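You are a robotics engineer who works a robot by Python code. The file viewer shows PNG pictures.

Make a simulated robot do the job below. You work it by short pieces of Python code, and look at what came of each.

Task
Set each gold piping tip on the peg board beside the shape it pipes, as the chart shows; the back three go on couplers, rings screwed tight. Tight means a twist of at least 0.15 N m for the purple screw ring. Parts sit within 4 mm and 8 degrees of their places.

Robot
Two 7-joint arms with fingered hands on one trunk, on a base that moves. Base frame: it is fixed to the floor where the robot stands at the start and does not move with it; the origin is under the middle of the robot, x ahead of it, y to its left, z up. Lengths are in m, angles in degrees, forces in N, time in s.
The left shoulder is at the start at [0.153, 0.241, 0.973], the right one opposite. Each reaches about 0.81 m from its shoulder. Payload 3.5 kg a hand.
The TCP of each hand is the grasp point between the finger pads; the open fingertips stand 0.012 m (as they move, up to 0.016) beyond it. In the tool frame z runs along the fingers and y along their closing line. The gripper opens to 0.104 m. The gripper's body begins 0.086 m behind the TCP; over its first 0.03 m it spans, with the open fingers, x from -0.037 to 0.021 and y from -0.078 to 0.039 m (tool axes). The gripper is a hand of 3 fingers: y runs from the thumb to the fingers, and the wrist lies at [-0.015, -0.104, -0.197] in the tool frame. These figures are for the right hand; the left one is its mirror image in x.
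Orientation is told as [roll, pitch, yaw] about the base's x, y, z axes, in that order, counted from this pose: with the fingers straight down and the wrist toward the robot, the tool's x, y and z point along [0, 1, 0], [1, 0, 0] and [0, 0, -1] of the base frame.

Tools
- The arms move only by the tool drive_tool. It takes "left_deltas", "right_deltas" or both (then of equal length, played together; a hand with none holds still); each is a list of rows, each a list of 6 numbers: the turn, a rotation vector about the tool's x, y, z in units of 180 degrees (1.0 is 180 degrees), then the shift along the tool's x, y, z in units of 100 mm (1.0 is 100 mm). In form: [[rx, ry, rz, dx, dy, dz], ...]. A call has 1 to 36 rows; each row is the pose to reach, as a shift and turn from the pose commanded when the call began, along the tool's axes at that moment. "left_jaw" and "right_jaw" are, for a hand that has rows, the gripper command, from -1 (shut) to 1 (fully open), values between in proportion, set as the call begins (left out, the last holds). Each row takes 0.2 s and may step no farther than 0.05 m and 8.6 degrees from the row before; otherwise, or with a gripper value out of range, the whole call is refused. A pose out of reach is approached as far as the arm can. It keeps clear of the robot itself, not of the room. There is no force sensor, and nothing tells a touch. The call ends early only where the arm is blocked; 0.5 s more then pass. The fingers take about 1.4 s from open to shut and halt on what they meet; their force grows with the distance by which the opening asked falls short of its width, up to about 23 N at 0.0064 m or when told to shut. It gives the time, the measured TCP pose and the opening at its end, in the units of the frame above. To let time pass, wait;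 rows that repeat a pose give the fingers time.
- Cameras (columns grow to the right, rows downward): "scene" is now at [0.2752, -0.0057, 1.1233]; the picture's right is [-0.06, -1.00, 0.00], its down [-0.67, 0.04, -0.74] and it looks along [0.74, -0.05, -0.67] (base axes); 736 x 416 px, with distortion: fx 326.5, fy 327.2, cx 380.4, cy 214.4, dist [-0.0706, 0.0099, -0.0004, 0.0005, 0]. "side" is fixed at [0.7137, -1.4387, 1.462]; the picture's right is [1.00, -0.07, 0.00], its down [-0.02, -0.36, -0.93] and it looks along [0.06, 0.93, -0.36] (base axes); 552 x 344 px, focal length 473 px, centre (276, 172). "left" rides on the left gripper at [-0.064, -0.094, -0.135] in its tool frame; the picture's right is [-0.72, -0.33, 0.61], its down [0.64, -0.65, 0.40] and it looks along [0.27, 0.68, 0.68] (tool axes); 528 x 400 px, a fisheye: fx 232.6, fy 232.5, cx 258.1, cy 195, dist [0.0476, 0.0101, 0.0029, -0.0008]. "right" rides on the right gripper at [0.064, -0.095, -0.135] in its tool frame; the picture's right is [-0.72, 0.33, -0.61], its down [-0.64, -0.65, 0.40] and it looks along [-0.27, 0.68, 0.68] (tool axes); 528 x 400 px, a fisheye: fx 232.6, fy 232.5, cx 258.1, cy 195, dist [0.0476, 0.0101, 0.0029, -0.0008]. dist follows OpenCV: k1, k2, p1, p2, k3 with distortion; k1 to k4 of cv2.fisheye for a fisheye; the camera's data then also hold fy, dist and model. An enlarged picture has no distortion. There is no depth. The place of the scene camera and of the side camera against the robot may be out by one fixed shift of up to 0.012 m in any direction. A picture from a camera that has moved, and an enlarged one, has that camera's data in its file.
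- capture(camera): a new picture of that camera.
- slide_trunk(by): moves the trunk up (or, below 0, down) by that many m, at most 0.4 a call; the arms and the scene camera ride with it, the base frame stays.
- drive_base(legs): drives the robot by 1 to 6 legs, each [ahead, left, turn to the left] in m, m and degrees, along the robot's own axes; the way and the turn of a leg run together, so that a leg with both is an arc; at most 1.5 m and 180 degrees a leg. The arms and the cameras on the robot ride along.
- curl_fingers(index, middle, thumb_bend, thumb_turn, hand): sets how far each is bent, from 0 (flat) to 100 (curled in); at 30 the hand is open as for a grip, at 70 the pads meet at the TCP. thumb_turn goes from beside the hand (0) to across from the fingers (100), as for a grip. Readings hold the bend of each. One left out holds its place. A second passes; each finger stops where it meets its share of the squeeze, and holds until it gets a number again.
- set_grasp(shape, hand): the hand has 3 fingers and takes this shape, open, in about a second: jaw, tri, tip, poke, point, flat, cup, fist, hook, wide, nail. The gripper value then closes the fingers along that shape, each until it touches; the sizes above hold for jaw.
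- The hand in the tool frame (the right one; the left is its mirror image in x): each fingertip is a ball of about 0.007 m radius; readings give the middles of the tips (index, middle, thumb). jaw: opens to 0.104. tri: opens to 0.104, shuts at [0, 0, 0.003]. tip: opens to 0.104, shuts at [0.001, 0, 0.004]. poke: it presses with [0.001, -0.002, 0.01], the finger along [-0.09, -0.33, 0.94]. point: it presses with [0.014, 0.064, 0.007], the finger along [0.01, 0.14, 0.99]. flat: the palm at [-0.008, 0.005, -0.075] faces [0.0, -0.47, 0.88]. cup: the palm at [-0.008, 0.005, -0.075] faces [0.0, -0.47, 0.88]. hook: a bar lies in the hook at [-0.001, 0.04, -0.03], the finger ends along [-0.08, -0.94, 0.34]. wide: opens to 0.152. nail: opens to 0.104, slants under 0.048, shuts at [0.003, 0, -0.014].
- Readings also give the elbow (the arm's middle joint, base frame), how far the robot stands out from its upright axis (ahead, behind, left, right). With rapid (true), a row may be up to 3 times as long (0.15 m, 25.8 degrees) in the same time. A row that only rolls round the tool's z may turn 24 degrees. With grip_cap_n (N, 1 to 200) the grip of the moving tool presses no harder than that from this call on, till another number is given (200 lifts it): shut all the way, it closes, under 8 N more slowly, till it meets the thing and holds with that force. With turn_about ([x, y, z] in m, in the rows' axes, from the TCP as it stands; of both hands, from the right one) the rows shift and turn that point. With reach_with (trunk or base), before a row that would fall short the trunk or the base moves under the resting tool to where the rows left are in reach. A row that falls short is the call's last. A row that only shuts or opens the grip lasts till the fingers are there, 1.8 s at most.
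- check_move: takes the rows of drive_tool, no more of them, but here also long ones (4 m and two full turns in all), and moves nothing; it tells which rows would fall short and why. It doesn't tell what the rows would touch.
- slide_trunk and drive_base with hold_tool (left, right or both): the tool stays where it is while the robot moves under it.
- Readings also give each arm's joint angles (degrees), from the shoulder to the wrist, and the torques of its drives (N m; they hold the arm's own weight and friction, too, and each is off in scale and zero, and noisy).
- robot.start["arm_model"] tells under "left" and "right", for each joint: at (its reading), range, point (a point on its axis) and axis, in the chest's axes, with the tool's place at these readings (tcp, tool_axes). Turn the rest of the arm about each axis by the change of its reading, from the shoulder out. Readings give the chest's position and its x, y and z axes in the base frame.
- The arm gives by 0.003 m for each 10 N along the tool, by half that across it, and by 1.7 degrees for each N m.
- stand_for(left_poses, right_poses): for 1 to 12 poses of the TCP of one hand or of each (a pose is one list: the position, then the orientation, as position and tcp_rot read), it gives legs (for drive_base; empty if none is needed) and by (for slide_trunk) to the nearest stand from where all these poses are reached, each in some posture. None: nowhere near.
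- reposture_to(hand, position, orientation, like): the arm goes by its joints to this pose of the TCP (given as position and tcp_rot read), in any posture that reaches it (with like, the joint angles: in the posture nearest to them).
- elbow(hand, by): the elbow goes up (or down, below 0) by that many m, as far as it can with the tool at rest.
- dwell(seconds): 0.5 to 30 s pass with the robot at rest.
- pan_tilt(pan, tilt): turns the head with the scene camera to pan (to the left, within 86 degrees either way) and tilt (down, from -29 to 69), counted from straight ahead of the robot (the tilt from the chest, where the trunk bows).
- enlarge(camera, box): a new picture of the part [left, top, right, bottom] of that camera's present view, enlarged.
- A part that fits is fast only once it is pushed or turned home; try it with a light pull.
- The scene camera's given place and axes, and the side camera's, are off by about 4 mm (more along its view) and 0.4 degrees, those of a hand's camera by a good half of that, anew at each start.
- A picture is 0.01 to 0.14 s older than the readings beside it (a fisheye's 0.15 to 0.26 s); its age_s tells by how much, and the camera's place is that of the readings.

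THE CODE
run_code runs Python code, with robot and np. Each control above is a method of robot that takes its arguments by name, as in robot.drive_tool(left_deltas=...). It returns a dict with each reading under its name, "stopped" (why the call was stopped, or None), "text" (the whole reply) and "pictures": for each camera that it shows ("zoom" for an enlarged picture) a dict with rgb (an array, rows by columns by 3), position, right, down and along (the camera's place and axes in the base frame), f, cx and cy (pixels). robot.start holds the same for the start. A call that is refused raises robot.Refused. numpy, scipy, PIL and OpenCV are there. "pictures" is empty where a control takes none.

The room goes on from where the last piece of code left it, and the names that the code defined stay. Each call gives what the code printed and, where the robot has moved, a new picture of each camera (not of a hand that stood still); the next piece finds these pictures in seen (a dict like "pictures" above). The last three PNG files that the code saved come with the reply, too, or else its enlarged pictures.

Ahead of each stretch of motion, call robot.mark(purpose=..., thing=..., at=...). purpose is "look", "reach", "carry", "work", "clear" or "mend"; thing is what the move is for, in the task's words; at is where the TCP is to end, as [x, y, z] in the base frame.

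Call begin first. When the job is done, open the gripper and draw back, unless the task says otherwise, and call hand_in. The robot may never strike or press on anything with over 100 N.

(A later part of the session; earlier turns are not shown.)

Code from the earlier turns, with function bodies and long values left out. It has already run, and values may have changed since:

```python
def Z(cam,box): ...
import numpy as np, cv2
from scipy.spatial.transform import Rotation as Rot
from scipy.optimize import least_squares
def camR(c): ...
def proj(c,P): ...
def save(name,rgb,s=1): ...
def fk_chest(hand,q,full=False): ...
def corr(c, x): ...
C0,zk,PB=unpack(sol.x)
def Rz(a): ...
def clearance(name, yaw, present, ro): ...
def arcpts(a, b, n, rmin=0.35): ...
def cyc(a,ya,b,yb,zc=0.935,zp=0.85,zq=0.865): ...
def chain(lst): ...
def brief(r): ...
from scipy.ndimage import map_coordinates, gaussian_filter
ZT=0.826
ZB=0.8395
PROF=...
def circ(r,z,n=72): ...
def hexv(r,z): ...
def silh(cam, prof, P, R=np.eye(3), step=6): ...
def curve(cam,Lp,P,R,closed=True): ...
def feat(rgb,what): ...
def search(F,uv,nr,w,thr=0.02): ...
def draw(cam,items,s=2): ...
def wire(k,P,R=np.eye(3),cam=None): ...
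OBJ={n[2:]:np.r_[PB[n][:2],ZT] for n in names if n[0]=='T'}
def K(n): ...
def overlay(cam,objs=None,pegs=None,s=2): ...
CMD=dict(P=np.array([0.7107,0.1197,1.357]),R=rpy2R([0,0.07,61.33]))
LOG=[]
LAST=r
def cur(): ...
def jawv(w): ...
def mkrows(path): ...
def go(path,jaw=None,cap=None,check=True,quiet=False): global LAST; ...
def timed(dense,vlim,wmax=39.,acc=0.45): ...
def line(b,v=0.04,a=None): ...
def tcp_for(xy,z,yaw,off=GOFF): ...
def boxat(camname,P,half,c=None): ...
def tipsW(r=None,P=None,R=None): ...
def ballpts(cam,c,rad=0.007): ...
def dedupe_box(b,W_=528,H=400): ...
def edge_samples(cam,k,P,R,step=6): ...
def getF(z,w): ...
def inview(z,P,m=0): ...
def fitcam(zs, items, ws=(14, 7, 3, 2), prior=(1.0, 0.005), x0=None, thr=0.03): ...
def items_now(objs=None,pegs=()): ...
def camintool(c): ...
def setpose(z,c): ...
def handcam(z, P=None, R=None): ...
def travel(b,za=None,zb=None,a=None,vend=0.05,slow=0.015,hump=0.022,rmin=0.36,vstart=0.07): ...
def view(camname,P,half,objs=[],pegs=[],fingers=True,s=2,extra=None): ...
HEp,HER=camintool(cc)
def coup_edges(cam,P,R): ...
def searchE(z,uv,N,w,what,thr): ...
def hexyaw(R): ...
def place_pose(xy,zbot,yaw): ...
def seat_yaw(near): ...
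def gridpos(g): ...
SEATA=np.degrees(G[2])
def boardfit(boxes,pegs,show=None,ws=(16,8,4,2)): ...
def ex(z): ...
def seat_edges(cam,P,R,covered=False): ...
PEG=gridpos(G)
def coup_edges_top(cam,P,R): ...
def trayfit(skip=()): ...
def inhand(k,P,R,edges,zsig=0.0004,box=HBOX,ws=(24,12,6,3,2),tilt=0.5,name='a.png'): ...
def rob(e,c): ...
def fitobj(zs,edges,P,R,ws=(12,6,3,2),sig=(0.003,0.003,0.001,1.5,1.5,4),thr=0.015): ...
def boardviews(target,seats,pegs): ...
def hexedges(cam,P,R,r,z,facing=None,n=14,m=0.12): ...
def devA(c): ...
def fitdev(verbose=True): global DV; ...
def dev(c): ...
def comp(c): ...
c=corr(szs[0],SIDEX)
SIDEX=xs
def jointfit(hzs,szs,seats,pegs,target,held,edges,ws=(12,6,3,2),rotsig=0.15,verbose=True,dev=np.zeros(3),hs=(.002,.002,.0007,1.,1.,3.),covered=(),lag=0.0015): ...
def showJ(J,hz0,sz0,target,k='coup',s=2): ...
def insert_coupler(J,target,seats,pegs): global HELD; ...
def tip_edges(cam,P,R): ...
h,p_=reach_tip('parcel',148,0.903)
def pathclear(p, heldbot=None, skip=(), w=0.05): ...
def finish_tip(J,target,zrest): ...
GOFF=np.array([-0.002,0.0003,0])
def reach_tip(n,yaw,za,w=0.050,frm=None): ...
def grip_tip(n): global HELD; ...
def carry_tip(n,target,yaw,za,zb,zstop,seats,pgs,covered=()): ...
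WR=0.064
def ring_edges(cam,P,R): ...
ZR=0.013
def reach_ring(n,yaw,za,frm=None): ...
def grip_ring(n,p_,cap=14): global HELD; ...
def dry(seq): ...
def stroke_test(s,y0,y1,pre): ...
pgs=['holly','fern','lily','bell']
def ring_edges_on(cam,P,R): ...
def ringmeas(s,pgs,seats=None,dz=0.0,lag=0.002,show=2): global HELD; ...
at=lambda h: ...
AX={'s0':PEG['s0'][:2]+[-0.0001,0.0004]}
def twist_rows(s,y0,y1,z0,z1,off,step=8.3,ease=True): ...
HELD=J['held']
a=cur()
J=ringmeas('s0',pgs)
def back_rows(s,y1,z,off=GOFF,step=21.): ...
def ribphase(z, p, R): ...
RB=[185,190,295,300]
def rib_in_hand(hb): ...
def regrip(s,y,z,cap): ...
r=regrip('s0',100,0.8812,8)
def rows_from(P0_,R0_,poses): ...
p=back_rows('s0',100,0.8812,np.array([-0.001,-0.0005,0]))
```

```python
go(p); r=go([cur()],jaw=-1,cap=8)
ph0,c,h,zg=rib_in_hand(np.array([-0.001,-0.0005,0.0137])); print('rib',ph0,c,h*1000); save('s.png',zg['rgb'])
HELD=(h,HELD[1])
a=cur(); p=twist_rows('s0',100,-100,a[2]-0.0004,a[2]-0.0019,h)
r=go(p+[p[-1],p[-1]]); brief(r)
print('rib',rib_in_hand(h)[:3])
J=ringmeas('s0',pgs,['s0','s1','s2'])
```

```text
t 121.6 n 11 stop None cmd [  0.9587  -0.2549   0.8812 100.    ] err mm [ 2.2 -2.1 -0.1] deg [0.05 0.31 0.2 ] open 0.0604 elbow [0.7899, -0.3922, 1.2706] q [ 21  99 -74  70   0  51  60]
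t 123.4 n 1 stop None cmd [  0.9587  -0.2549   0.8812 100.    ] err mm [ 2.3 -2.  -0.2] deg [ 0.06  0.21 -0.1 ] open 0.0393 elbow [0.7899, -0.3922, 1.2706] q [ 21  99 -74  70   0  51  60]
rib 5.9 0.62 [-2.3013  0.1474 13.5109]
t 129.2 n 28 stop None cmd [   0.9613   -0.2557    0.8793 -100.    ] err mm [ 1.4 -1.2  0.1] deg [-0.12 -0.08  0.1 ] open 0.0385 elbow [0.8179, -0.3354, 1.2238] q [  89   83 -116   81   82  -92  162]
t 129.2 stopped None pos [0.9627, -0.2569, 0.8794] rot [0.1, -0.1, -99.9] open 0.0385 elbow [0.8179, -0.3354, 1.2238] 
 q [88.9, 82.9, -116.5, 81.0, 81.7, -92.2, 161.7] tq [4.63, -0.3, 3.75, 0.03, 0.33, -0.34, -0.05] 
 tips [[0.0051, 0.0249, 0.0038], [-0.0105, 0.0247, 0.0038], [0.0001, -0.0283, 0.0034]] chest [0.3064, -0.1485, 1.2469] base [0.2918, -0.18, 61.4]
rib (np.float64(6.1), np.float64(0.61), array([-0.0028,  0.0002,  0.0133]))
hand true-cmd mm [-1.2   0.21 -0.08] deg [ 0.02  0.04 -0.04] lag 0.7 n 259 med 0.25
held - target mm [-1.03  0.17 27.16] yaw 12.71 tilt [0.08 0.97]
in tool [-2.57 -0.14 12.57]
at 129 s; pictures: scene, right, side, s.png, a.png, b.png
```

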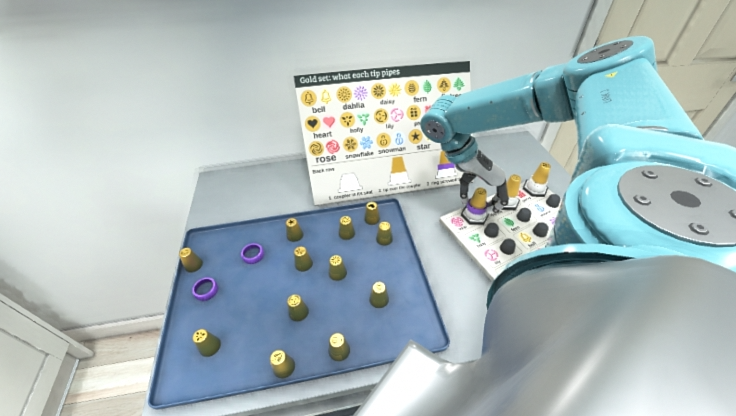

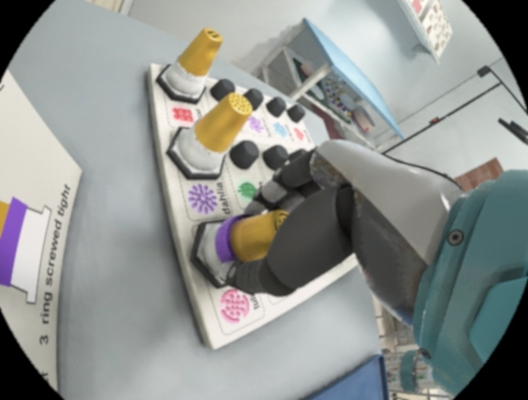

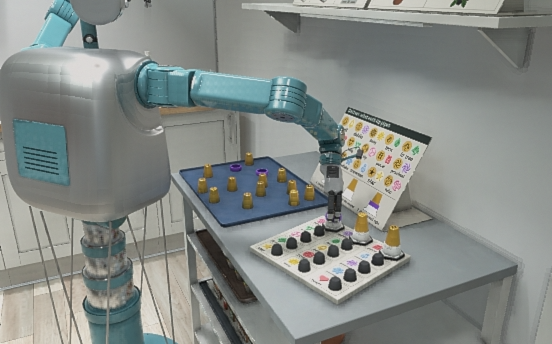

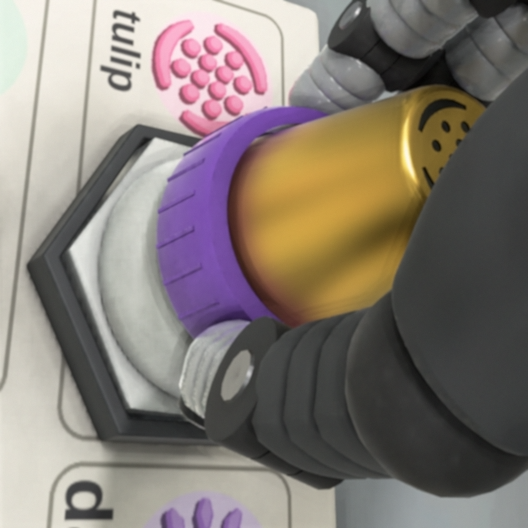

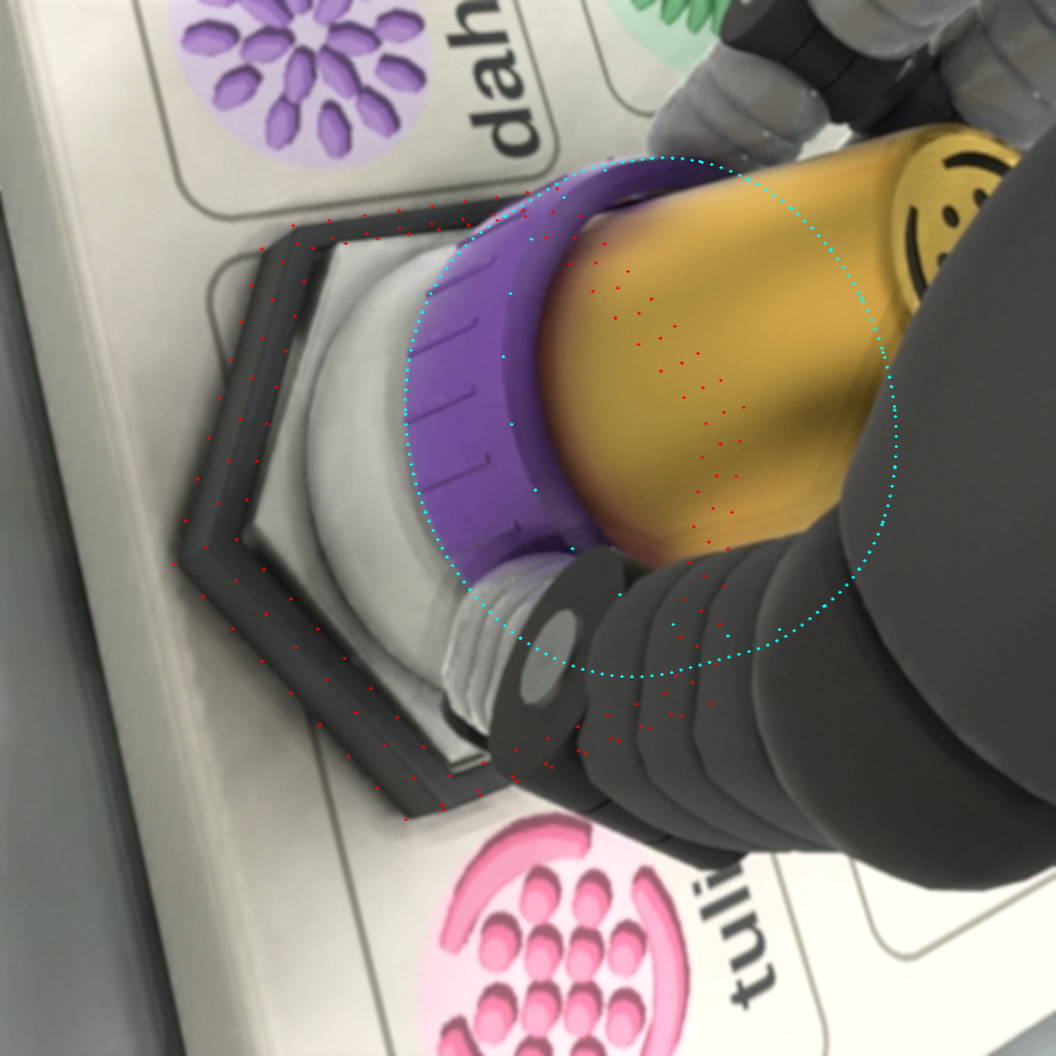

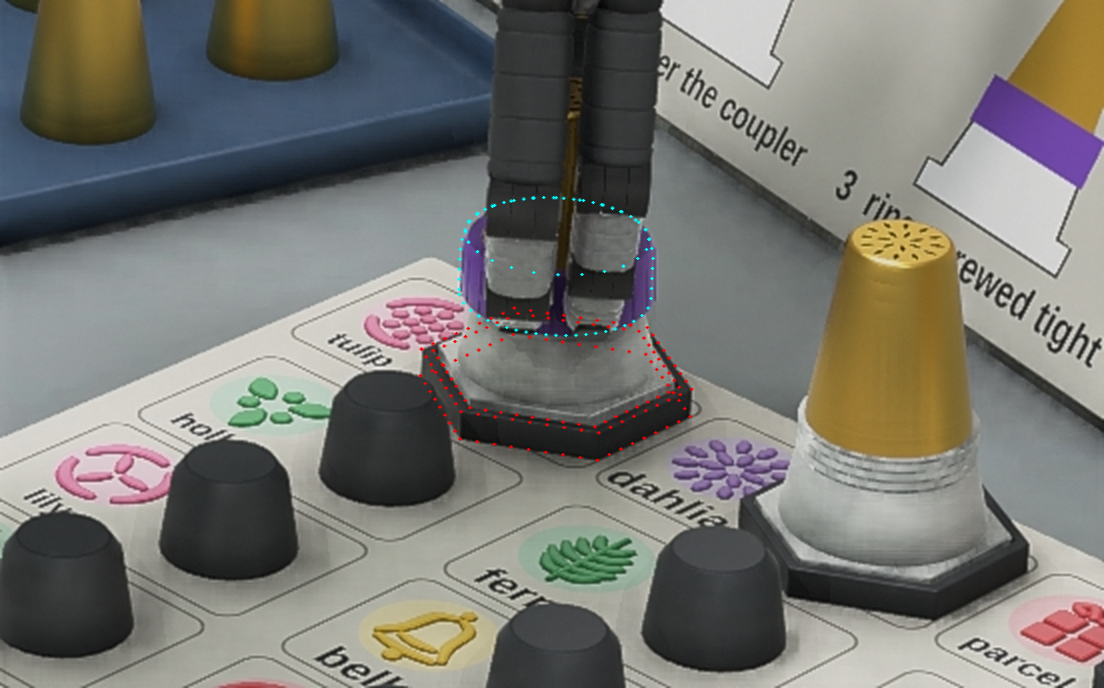

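```python
def side_ring(s,h0):
    u=proj(corr(seen['side'],C0['side']),PEG[s]+[0,0,.03])[0]
    z=corr(corr(Z('side',[int(u[0]-46),int(u[1]-29),int(u[0]+46),int(u[1]+29)]),C0['side']),SIDEX)
    def E(cam,P,R): Lp,N=silh(cam,PROF['ring'],P,R,3); return [(Lp,N,'purple')]
    p,R_,x,q,M=fitobj([z],E,np.r_[AX[s],ZB+h0],np.eye(3),ws=(6,4,2,2),sig=(.001,.0001,.003,.2,.5,.1))
    return p[2]-ZB,z,p,R_
def stroke(s,y0,y1,h,cap,pitch=0.002,press=0.0006,show=True):
    # h: ring's height over the board now
    global HELD
    z0=ZB+h+0.0135+0.0004
    go([cur()],jaw=jawv(0.060),quiet=True)
    go(back_rows(s,y0,z0,np.array([-0.0015,0,0])),quiet=True)
    r=go([cur()],jaw=-1,cap=cap,quiet=True)
    ph0,c0,hb,zg=rib_in_hand(np.array([-0.0015,0,0.0137])); HELD=(hb,HELD[1])
    p=twist_rows(s,y0,y1,z0-press,z0-press-pitch*(y0-y1)/360,hb)
    r=go(p+[p[-1]])
    ph1,c1,hb1,z1_=rib_in_hand(hb)
    hn,zs_,pp,RR=side_ring(s,h-pitch*(y0-y1)/720)
    slip=(ph1-ph0+7.5)%15-7.5
    print('ribs',ph0,'->',ph1,'slip mod 15:',round(slip,1),'contrast',c0,c1,'in tool',np.round(hb*1000,1),np.round(hb1*1000,1),'height',round(hn*1000,2))
    if show: save('a.png',np.hstack([zg['rgb'],z1_['rgb']])); save('b.png',draw(zs_,[(wire('ring',pp,RR,zs_),(0,255,255)),(wire('seat',PEG[s],Rz(SEATA)),(255,0,0))],2))
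    return slip,hn
AX['s0']=PEG['s0'][:2]+[-0.0003,0.0002]
sl,hh=stroke('s0',100,-100,0.0271,8)
```

```text
t 141.0 n 27 stop None cmd [   0.9608   -0.2569    0.8788 -100.    ] err mm [ 3.9 -1.9  0.3] deg [-0.13 -0.18  0.  ] open 0.0374 elbow [0.8178, -0.3347, 1.23] q [  90   83 -118   80   82  -92  161]
ribs 1.3 -> 5.5 slip mod 15: 4.2 contrast 0.59 0.3 in tool [-2.2 -0.9 14.3] [-1.6 -0.8 14.3] height 25.78
at 141 s; pictures: scene, side, a.png, b.png
```

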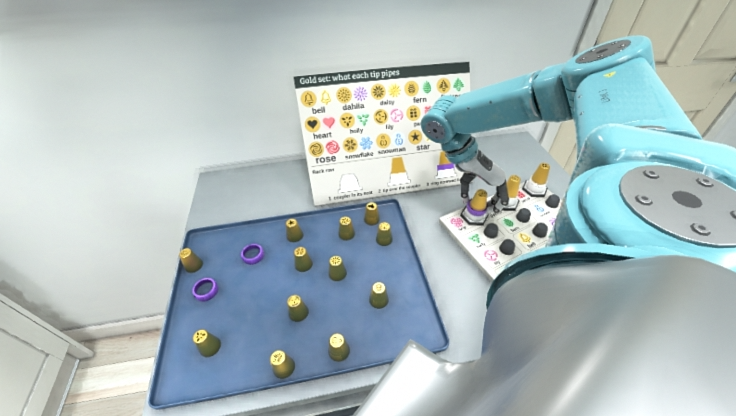

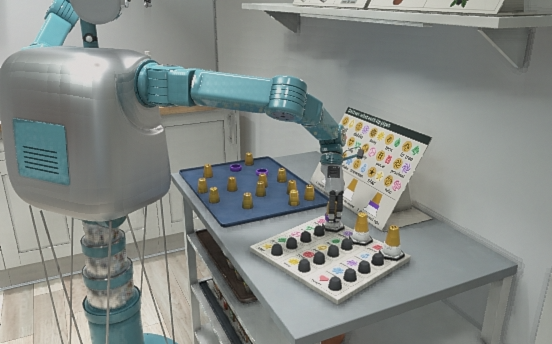

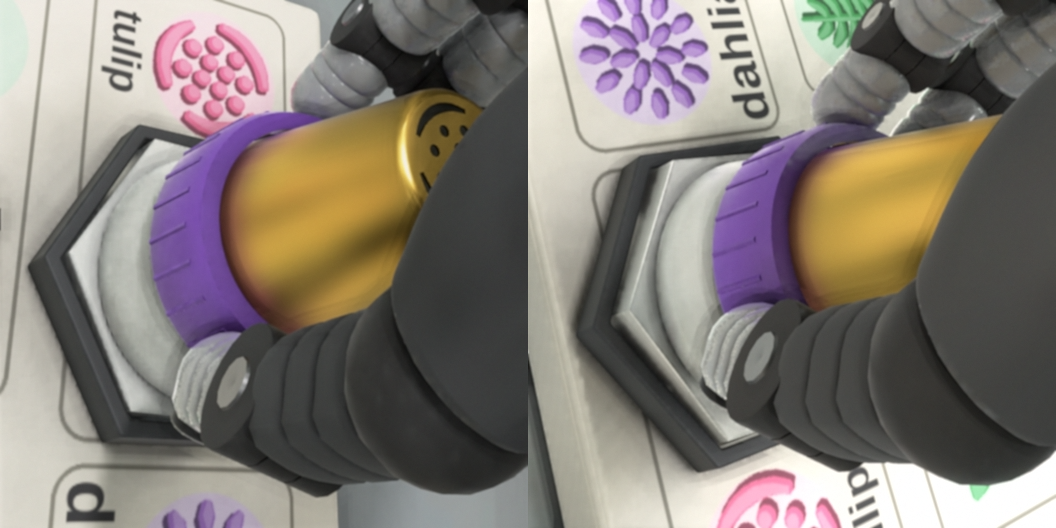

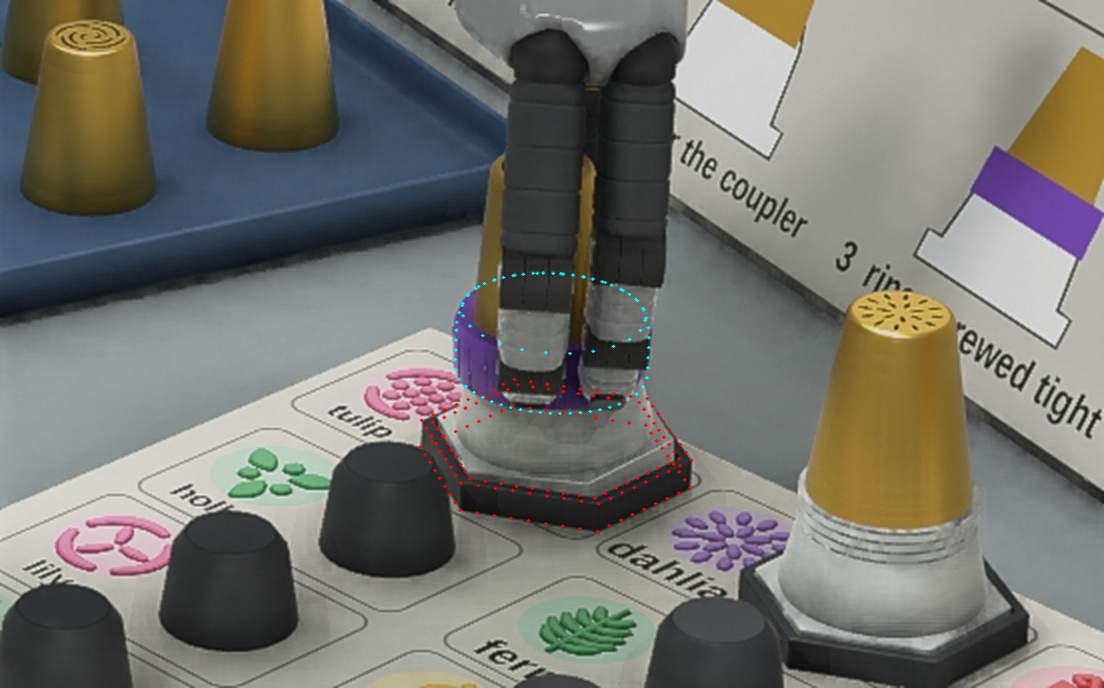

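```python
brief(LAST)
z=Z('right',[165,180,305,320]); save('a.png',z['rgb'],2)
zs_,im=view('scene',PEG['s0']+[0,0,.04],35,[],['s0'],fingers=False); save('b.png',im)
```

```text
t 141.0 stopped None pos [0.9647, -0.2588, 0.8791] rot [0.2, -0.1, -100.0] open 0.0374 elbow [0.8178, -0.3347, 1.23] 
 q [89.6, 82.6, -117.8, 80.3, 81.9, -91.5, 161.4] tq [3.83, 0.16, 2.95, 1.93, 1.5, -0.89, -0.12] 
 tips [[0.0075, 0.024, 0.004], [-0.0107, 0.0265, 0.0035], [0.0021, -0.0266, 0.0031]] chest [0.3079, -0.1493, 1.2491] base [0.2917, -0.18, 61.4]
at 141 s; pictures: a.png, b.png
```

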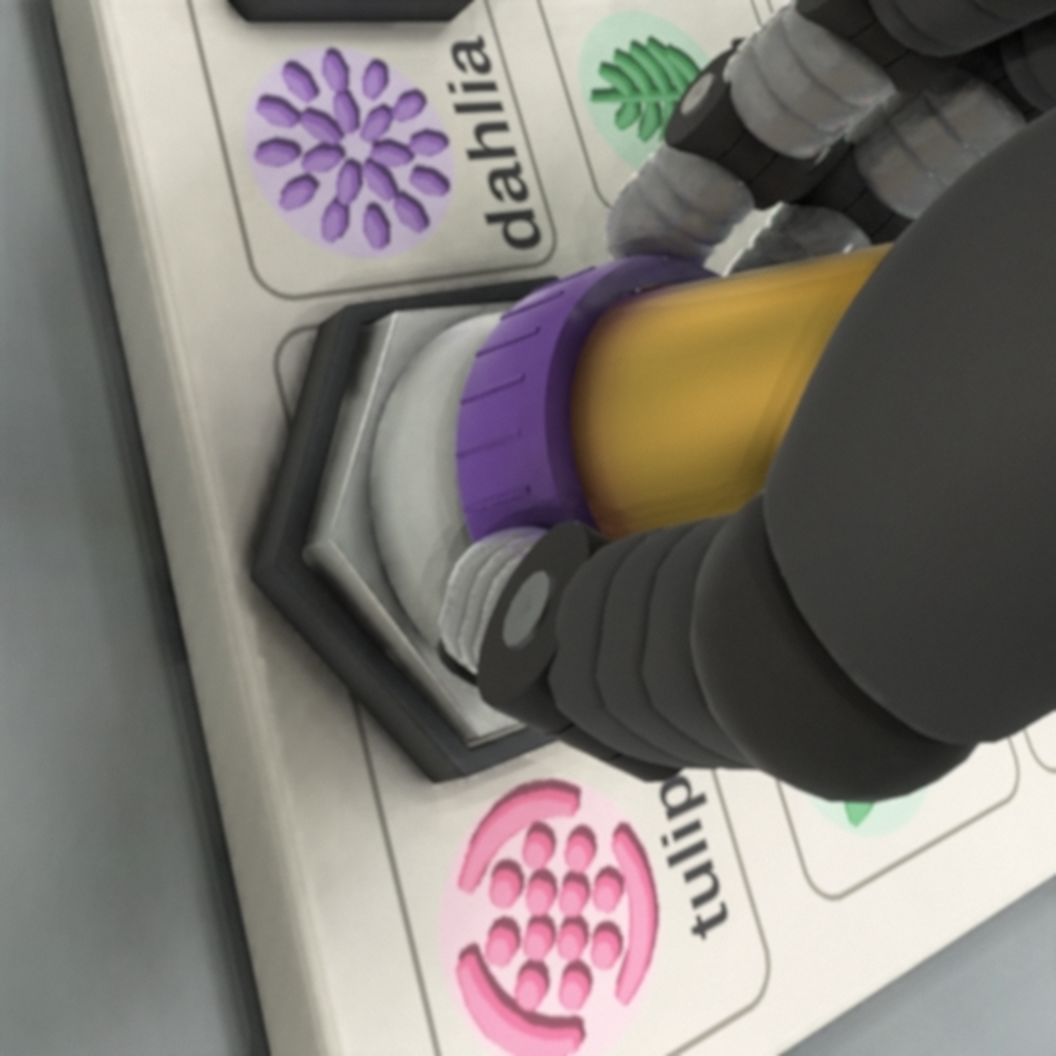

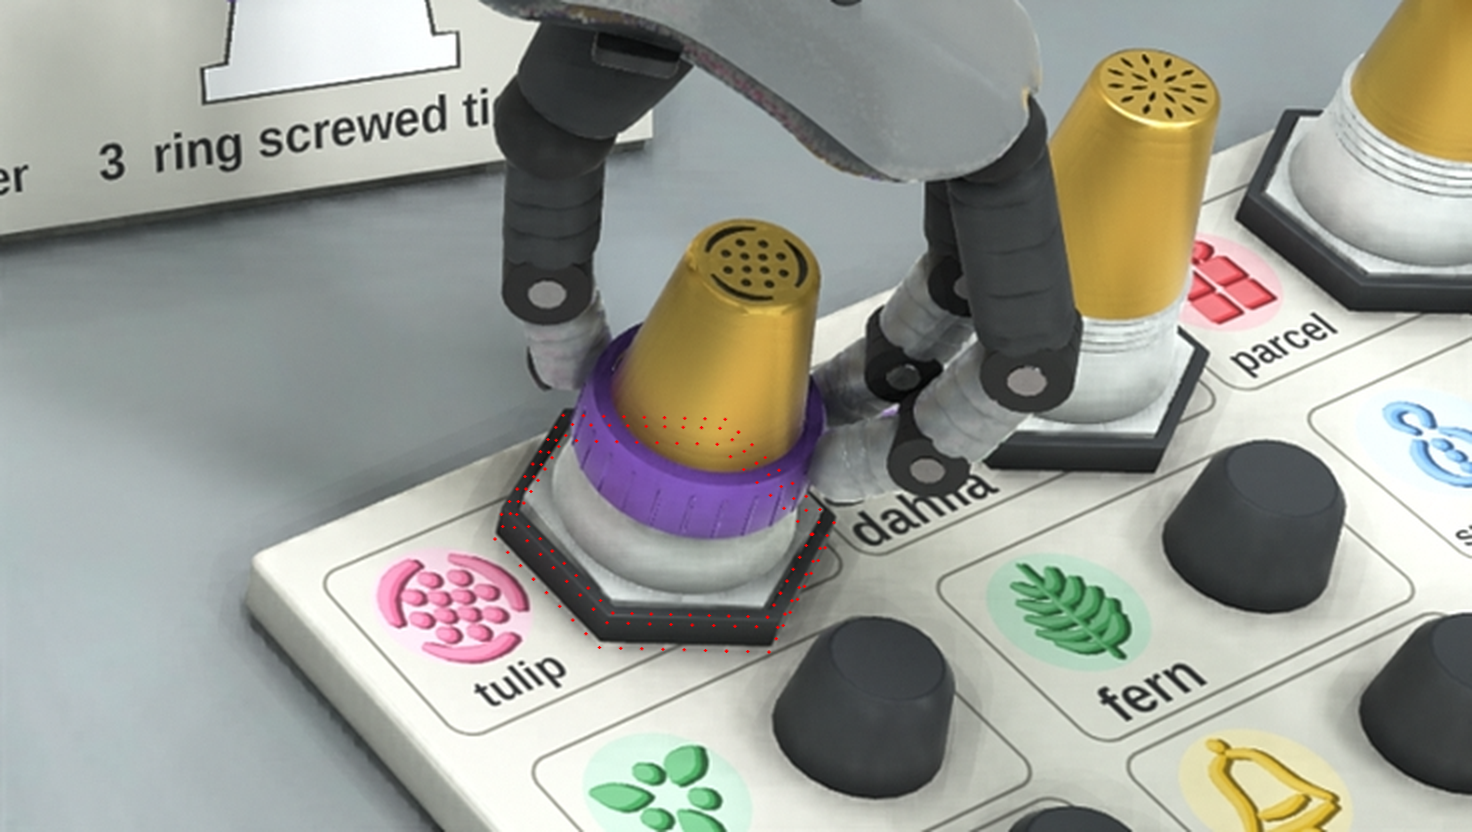

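```python
def wrench(r,r0,P):
    q=r['right_joint angles']; p,Rt,pts,ax=fk_chest('right',q,True); Cp_=np.array(r['chest position']); CR_=np.array(r['chest axes']).T
    pts=Cp_+pts@CR_.T; ax=ax@CR_.T; tcp=Cp_+CR_@p; Pq=tcp+(P-CMD['P'])
    Jm=np.r_[np.cross(ax,Pq-pts).T,ax.T]; dt=np.array(r['right_joint torques'])-np.array(r0['right_joint torques'])
    sg=np.array([.5,.5,.4,.4,.12,.12,.04]); A=np.vstack([Jm.T/sg[:,None],np.diag(1/np.array([10,10,10,.2,.2,.6]))])
    w=np.linalg.lstsq(A,np.r_[dt/sg,np.zeros(6)],rcond=None)[0]; return np.round(w,2),np.round(np.sqrt(np.diag(np.linalg.inv(A.T@A))),2)
ends=[l[3] for l in LOG if abs(l[0][3]+100)<0.1]
for e in ends: print(e['t'],e['right_opening'],e['right_tcp_rot'],e['right_joint torques'])
print(wrench(LAST,[e for e in ends if abs(e['t']-129.2)<0.1][0],np.r_[AX['s0'],0.875]))
rT=LAST
```

```text
117.4 0.0365 [-0.1, -0.1, -99.9] [4.04, -1.41, 3.1, -0.57, 0.01, -0.42, 0.01]
118.8 0.0603 [-0.2, -0.1, -99.8] [4.85, -0.39, 3.09, -0.46, -0.25, -0.76, -0.04]
129.2 0.0385 [0.1, -0.1, -99.9] [4.63, -0.3, 3.75, 0.03, 0.33, -0.34, -0.05]
130.5 0.0595 [0.1, -0.1, -99.9] [4.69, 1.42, 3.26, -0.37, -0.27, -0.78, -0.03]
141.0 0.0374 [0.2, -0.1, -100.0] [3.83, 0.16, 2.95, 1.93, 1.5, -0.89, -0.12]
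(array([-6.02, -0.04, -0.05,  0.04, -0.1 , -0.11]), array([0.93, 0.71, 1.18, 0.17, 0.17, 0.1 ]))
at 141 s; pictures: none, as the robot has not moved
```

```python
z0=ZB+0.026+0.0135+0.0004
go([cur()],jaw=jawv(0.062)); 
p=back_rows('s0',35,z0,np.array([-0.0015,0,0])); r=go(p+[p[-1]]); brief(r)
HELD=(np.array([-0.0015,0,0.0137]),HELD[1])
J=ringmeas('s0',pgs,['s0','s1'])
hn,zs_,pp,RR=side_ring('s0',0.026); print(hn,pp-PEG['s0'],np.degrees(RR[:2,2]))
```

```text
t 143.0 n 1 stop None cmd [   0.9608   -0.2569    0.8788 -100.    ] err mm [ 1.9 -1.8  0.2] deg [0.  0.  0.2] open 0.0617 elbow [0.8178, -0.3347, 1.23] q [  90   83 -118   80   82  -91  162]
t 144.9 n 9 stop None cmd [ 0.9586 -0.2546  0.8794 35.    ] err mm [1.8 0.1 0.8] deg [ 0.06 -0.08  0.4 ] open 0.0617 elbow [0.7426, -0.4543, 1.2842] q [  66  112 -108  104   36  -11   67]
t 144.9 stopped None pos [0.9604, -0.2545, 0.8802] rot [0.0, -0.1, 35.4] open 0.0617 elbow [0.7426, -0.4543, 1.2842] 
 q [65.8, 112.3, -108.4, 104.2, 35.9, -11.4, 66.7] tq [1.0, 6.41, 3.43, -0.47, 0.08, 0.41, -0.02] 
 tips [[0.0061, 0.0374, 0.0046], [-0.0111, 0.0381, 0.0047], [0.0007, -0.0388, 0.0035]] chest [0.3075, -0.1488, 1.2466] base [0.2918, -0.1799, 61.4]
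hand true-cmd mm [ 0.25  0.68 -3.36] deg [ 0.01  0.01 -0.02] lag -0.03 n 195 med 0.36
held - target mm [ 1.85  0.83 21.45] yaw 27.71 tilt [ 0.07 -0.41]
in tool [-1.14  1.11 15.09]
0.025037661211683604 [-0.0003  0.0002  0.025 ] [0.034  0.0044]
at 145 s; pictures: scene, right, side, a.png, b.png
```

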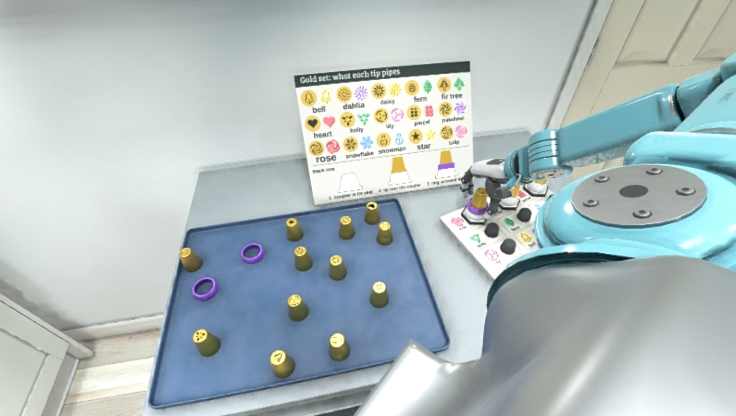

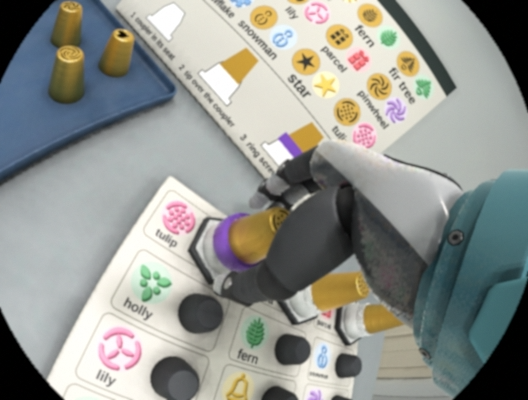

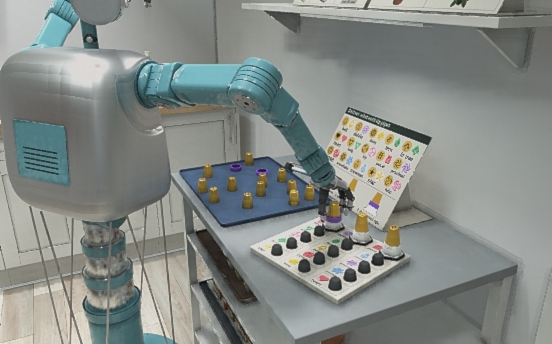

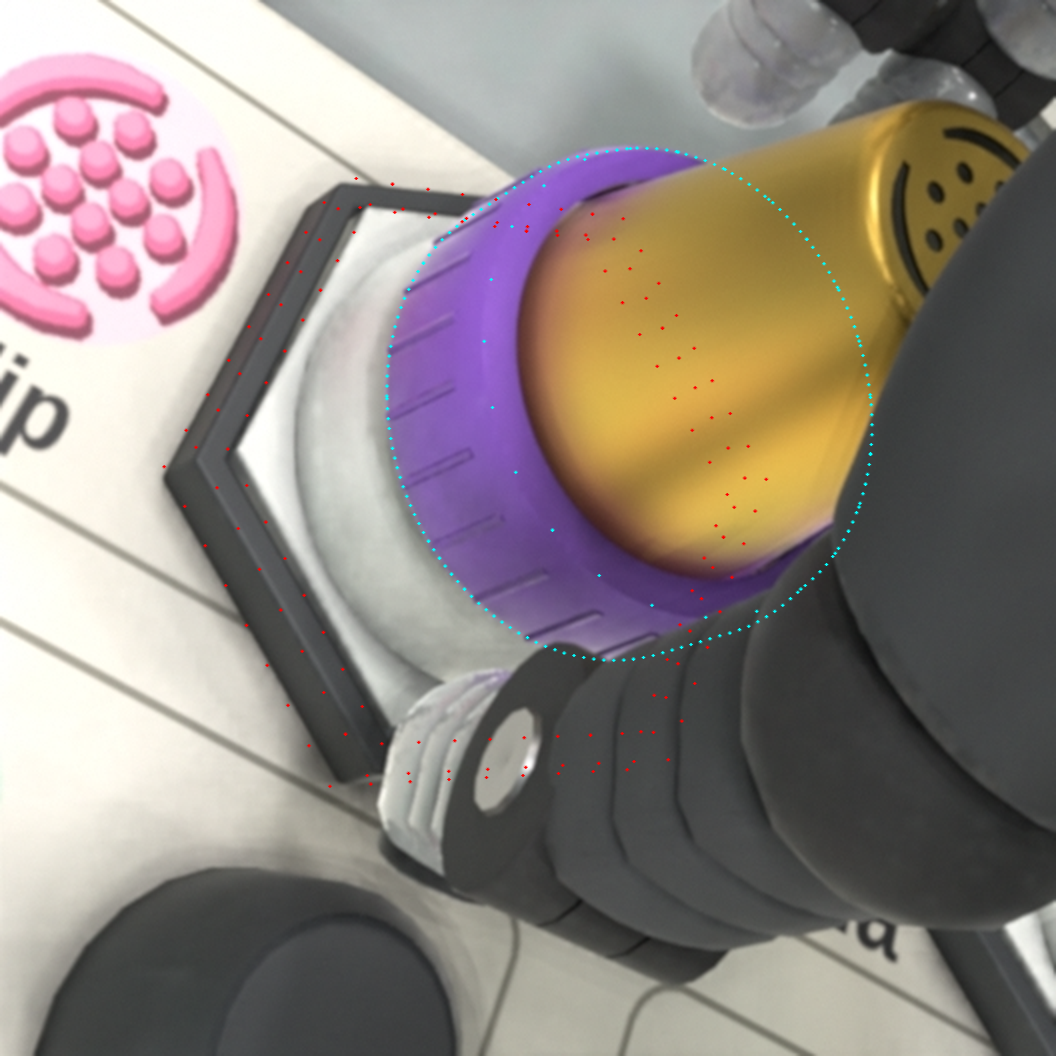

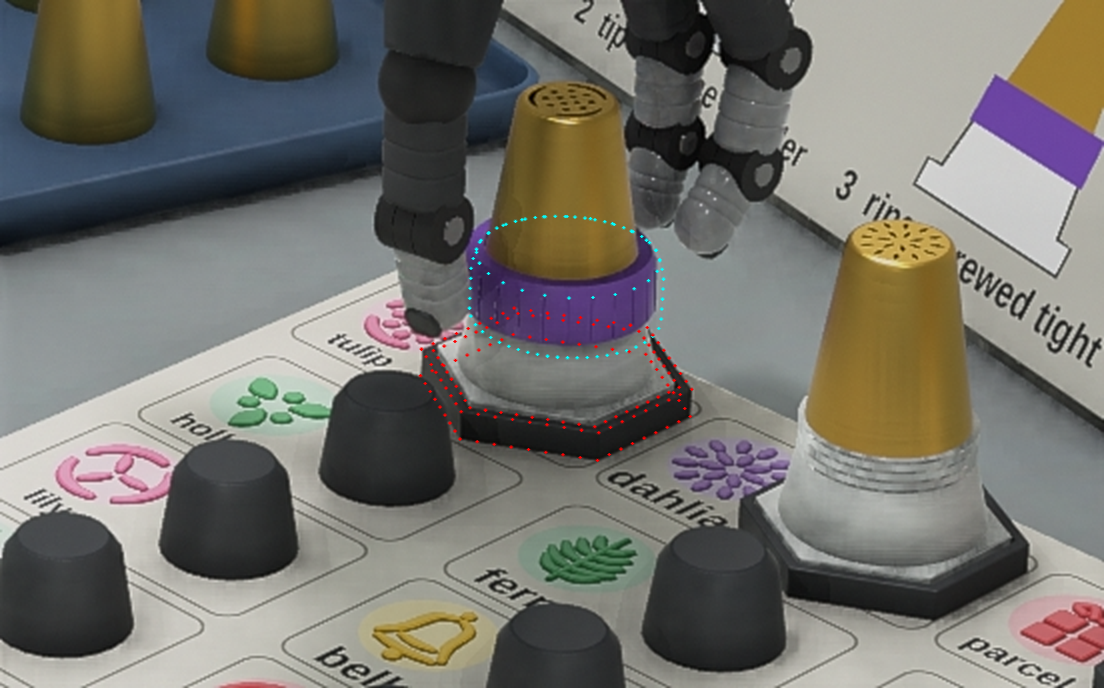

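```python
def handpose(s,seats,pgs,dv=None):
    hzs,szs=boardviews(s,seats,pgs)
    dv=dev(cur())[:3] if dv is None else dv
    x=np.zeros(6); x[3:]=camR(hzs[0])@dv; Rs=Rz(SEATA)
    for w in (16,10,6,3,2):
        M=[]
        for z in hzs:
            c=corr(z,x)
            for n in seats+pgs:
                if not inview(c,PEG[n],-60): continue
                E=seat_edges(c,PEG[n],Rs,True) if n in seats else [(*silh(c,PROF['peg'],PEG[n],Rs,5),'dark')]
                for Lp,N,what in E:
                    if not len(Lp): continue
                    t,ok=searchE(z,proj(c,Lp@Rs.T+PEG[n]),N,w+1,what,0.03)
                    if ok.any(): M.append((z,Lp[ok]@Rs.T+PEG[n],t[ok],N[ok]))
        Rc=camR(hzs[0])
        def f(x):
            cc={id(z):corr(z,x) for z in hzs}; rw=Rc.T@x[:3]
            return np.concatenate([rob(((proj(cc[id(z)],A)-t)*N).sum(1),max(w/4,0.8)) for z,A,t,N in M]+[rw/np.radians([.1,.1,1.]),x[3:]/.003])
        sol=least_squares(f,x,x_scale=1e-3); x=sol.x
    cc=corr(hzs[0],x); Rw=camR(cc).T@HER; Pw=cc['position']-Rw@HEp
    rot=np.degrees(Rot.from_matrix(Rw@CMD['R'].T).as_rotvec())
    return Pw-CMD['P'],rot,cc,(len(sol.fun),round(float(np.median(np.abs(sol.fun))),2))
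def tightmeas(s,seats,pgs,h=0.025,name='s.png'):
    dp,rot,cc,q=handpose(s,seats,pgs)
    z=setpose(Z('right',RB),cc)
    p,R_,x,q2,M=fitobj([z],ring_edges_on,np.r_[AX[s],ZB+h],np.eye(3),ws=(20,14,8,4,2),sig=(.002,.002,.0005,2,2,.1))
    ph,c=ribphase(z,p,R_)
    print('hand dev mm',np.round(dp*1000,2),'deg',np.round(rot,2),q,'| ring mm',np.round((p-PEG[s])*1000,1),'tilt',np.round(np.degrees(R_[:2,2]),1),'rib(world)',round(ph,1),round(c,2),'| read yaw err',round(LAST['right_tcp_rot'][2]-cur()[3],2),'tq',LAST['right_joint torques'])
    Rw=Rot.from_rotvec(np.radians(rot)).as_matrix()@CMD['R']
    return dict(dp=dp,rot=rot,ph=ph,z=z,p=p,r=LAST,hb=Rw.T@(p-CMD['P']-dp))
a=cur(); r=go([a+[0,0,-0.0011,0]],quiet=True); r=go([cur()],jaw=-1,cap=20)
pg0=['holly','fern','lily','bell','snowman']
m0=tightmeas('s0',['s0','s1'],pg0); print(m0['hb'])
def turn_about_ring(hb,dys,dzs):
    a=cur(); c=a[:2]+(CMD['R']@hb)[:2]
    return [tcp_for(c,a[2]+dz,a[3]+dy,np.r_[hb[:2],0]) for dy,dz in zip(dys,dzs)]
r=go(turn_about_ring(m0['hb'],[-2,-6,-10,-14,-14,-14,-14],[-.0015]+[-.002]*6))
m1=tightmeas('s0',['s0','s1'],pg0); print(wrench(m1['r'],m0['r'],np.r_[AX['s0'],0.874]))
save('a.png',np.hstack([m0['z']['rgb'],m1['z']['rgb']]))
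```

```text
t 147.1 n 1 stop None cmd [ 0.9586 -0.2546  0.8783 35.    ] err mm [ 2.5 -1.4  0.4] deg [ 0.11 -0.16  0.  ] open 0.0394 elbow [0.7405, -0.4584, 1.2762] q [  67  112 -109  104   36  -12   67]
hand dev mm [-0.74  1.7  -0.15] deg [-0.08 -0.1  -0.12] (671, 0.24) | ring mm [-0.  -0.3 24.9] tilt [-0.7  0.5] rib(world) 9.9 0.55 | read yaw err 0.0 tq [1.28, 5.78, 3.37, -0.07, -0.05, 0.34, -0.01]
[-0.0023 -0.0008  0.0138]
t 148.8 n 7 stop None cmd [ 0.9592 -0.2545  0.8763 21.    ] err mm [3.3 0.  2.2] deg [ 0.11 -0.28  0.8 ] open 0.0345 elbow [0.7329, -0.4667, 1.2598] q [  78  113 -116  108   30  -26   79]
hand dev mm [-0.83  2.71  1.29] deg [-0.02 -0.29  0.49] (701, 0.24) | ring mm [ 0.5 -0.2 24.9] tilt [-0.4  0. ] rib(world) 7.8 0.56 | read yaw err 0.8 tq [-0.37, 4.66, 2.8, -1.37, 0.17, -0.81, 0.22]
(array([ 4.17,  0.79, -7.49, -0.36, -0.  , -0.62]), array([1.39, 0.87, 1.96, 0.16, 0.19, 0.1 ]))
at 149 s; pictures: scene, right, side, a.png
```

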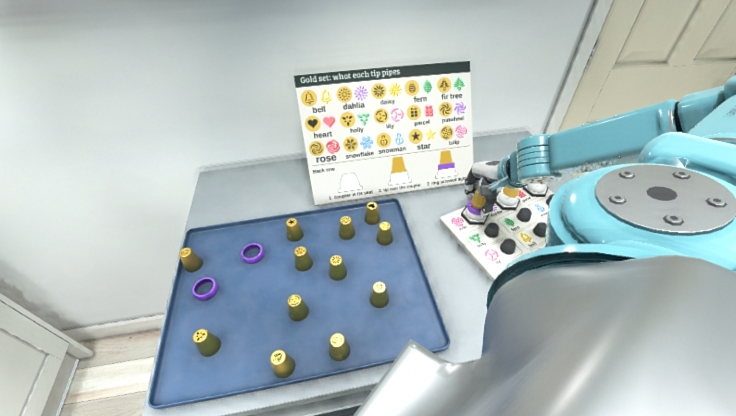

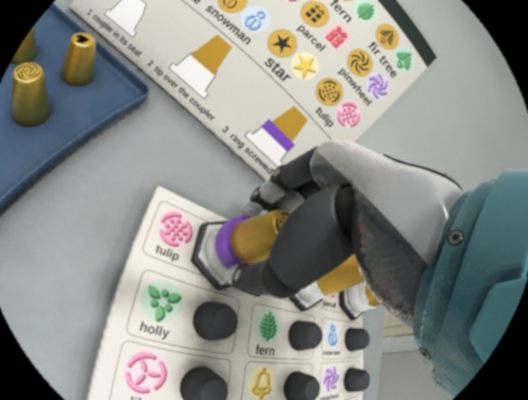

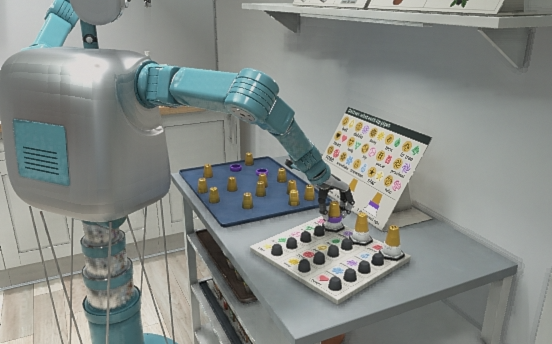

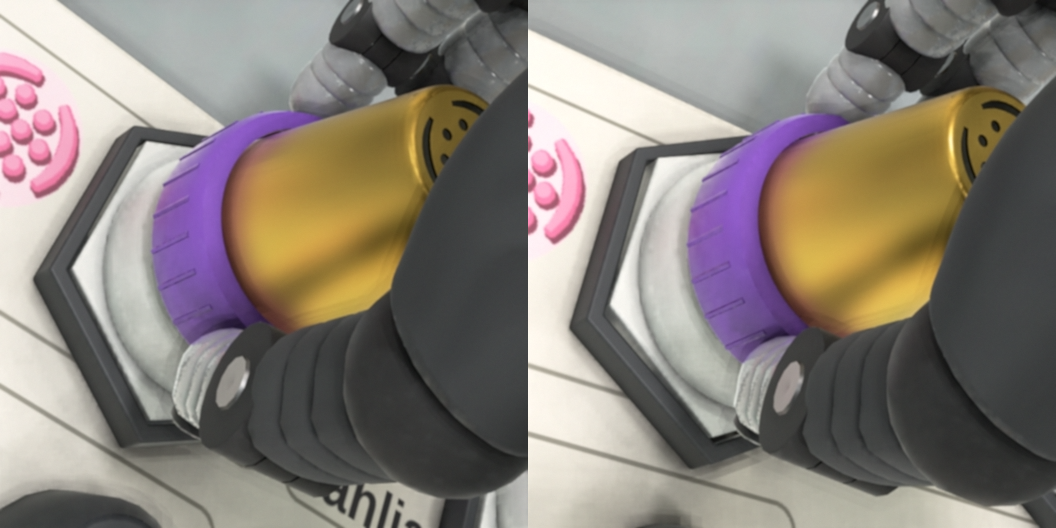

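```python
robot.mark(purpose='clear',thing='purple screw ring on the tulip coupler',at=list(map(float,cur()[:3]+[0,0,0.055])))
r=go([cur()],jaw=jawv(WR))
print([ (y,round(1000*clearance('r2',y,list(OBJ),0.039))) for y in range(60,150,10)])
p_=reach_ring('r2',112,0.932,frm='P_s0')
save('b.png',Z('side',[300,190,410,258])['rgb'],2)
```

```text
t 150.2 n 1 stop None cmd [ 0.9592 -0.2545  0.8763 21.    ] err mm [ 2.3 -2.4  0.6] deg [ 0.01 -0.32 -0.  ] open 0.0629 elbow [0.7348, -0.4663, 1.2604] q [  79  113 -116  108   30  -27   80]
[(60, 2), (70, 4), (80, 9), (90, 17), (100, 25), (110, 33), (120, 40), (130, 39), (140, 34)]
clear (np.float64(2.8), 'P_holly')
Traceback (most recent call last):
  File "code67", line 5, in <module>
    p_=reach_ring('r2',112,0.932,frm='P_s0')
  File "code52", line 15, in reach_ring
    p=travel(g,za=za,zb=0.885,hump=0.014,vend=0.035); cl=pathclear(p,skip=[n,frm],w=WR); print('clear',cl); assert cl[0]>5
                                                                                                                   ^^^^^^^
AssertionError
at 150 s; pictures: scene, right, side
```

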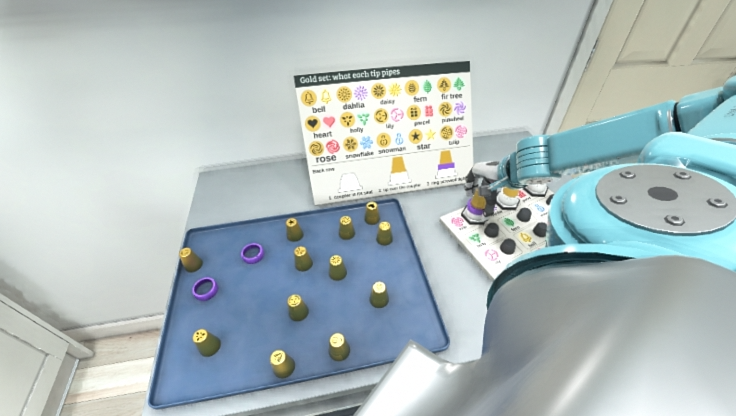

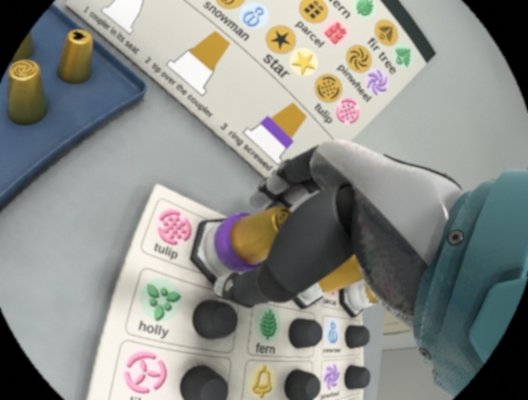

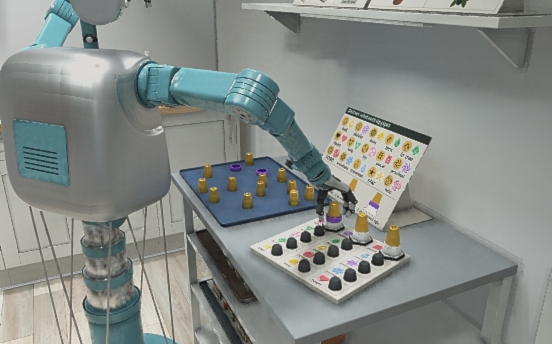

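```python
def reach_ring(n,yaw,za,frm=()):
    g=comp(tcp_for(OBJ[n],ZT+ZR+0.005,yaw,GOFF))
    p=travel(g,za=za,zb=0.885,hump=0.014,vend=0.035); cl=pathclear(p,skip=[n]+list(frm),w=WR); print('clear',cl); assert cl[0]>5
    robot.mark(purpose='reach',thing='purple screw ring',at=list(map(float,g[:3]-[0,0,.005])))
    r=go(p)
    z=handcam(Z('right',[185,190,295,300]))
    p_,R_,x,q,M=fitobj([z],ring_edges,OBJ[n]-dev(g)[:3]+[0,0,-0.003],np.eye(3),ws=(24,14,8,6,4,2),sig=(.003,.003,.004,.1,.1,.1))
    print('before closing: off mm',np.round(x[:3]*1000,1),q); save('s.png',draw(z,[(wire('ring',p_,R_,z),(255,255,0)),(circ(.0181,.015,36)+p_,(255,255,0))],1))
    return p_
p_=reach_ring('r2',112,0.932,frm=['P_s0','P_holly'])
save('b.png',Z('side',[300,190,410,258])['rgb'],2)
```

```text
clear (np.float64(23.4), 'snowflake')
t 154.9 n 22 stop None cmd [  0.6748   0.2728   0.8452 112.    ] err mm [ 2.3 -1.1 -1.2] deg [-0.09 -0.04 -0.2 ] open 0.0628 elbow [0.7566, -0.0825, 1.1384] q [ 73  29 -92  67  86 -34 -16]
before closing: off mm [ 0.1 -0.9 -2.7] (170, 0.33)
at 155 s; pictures: scene, right, side, s.png, b.png
```

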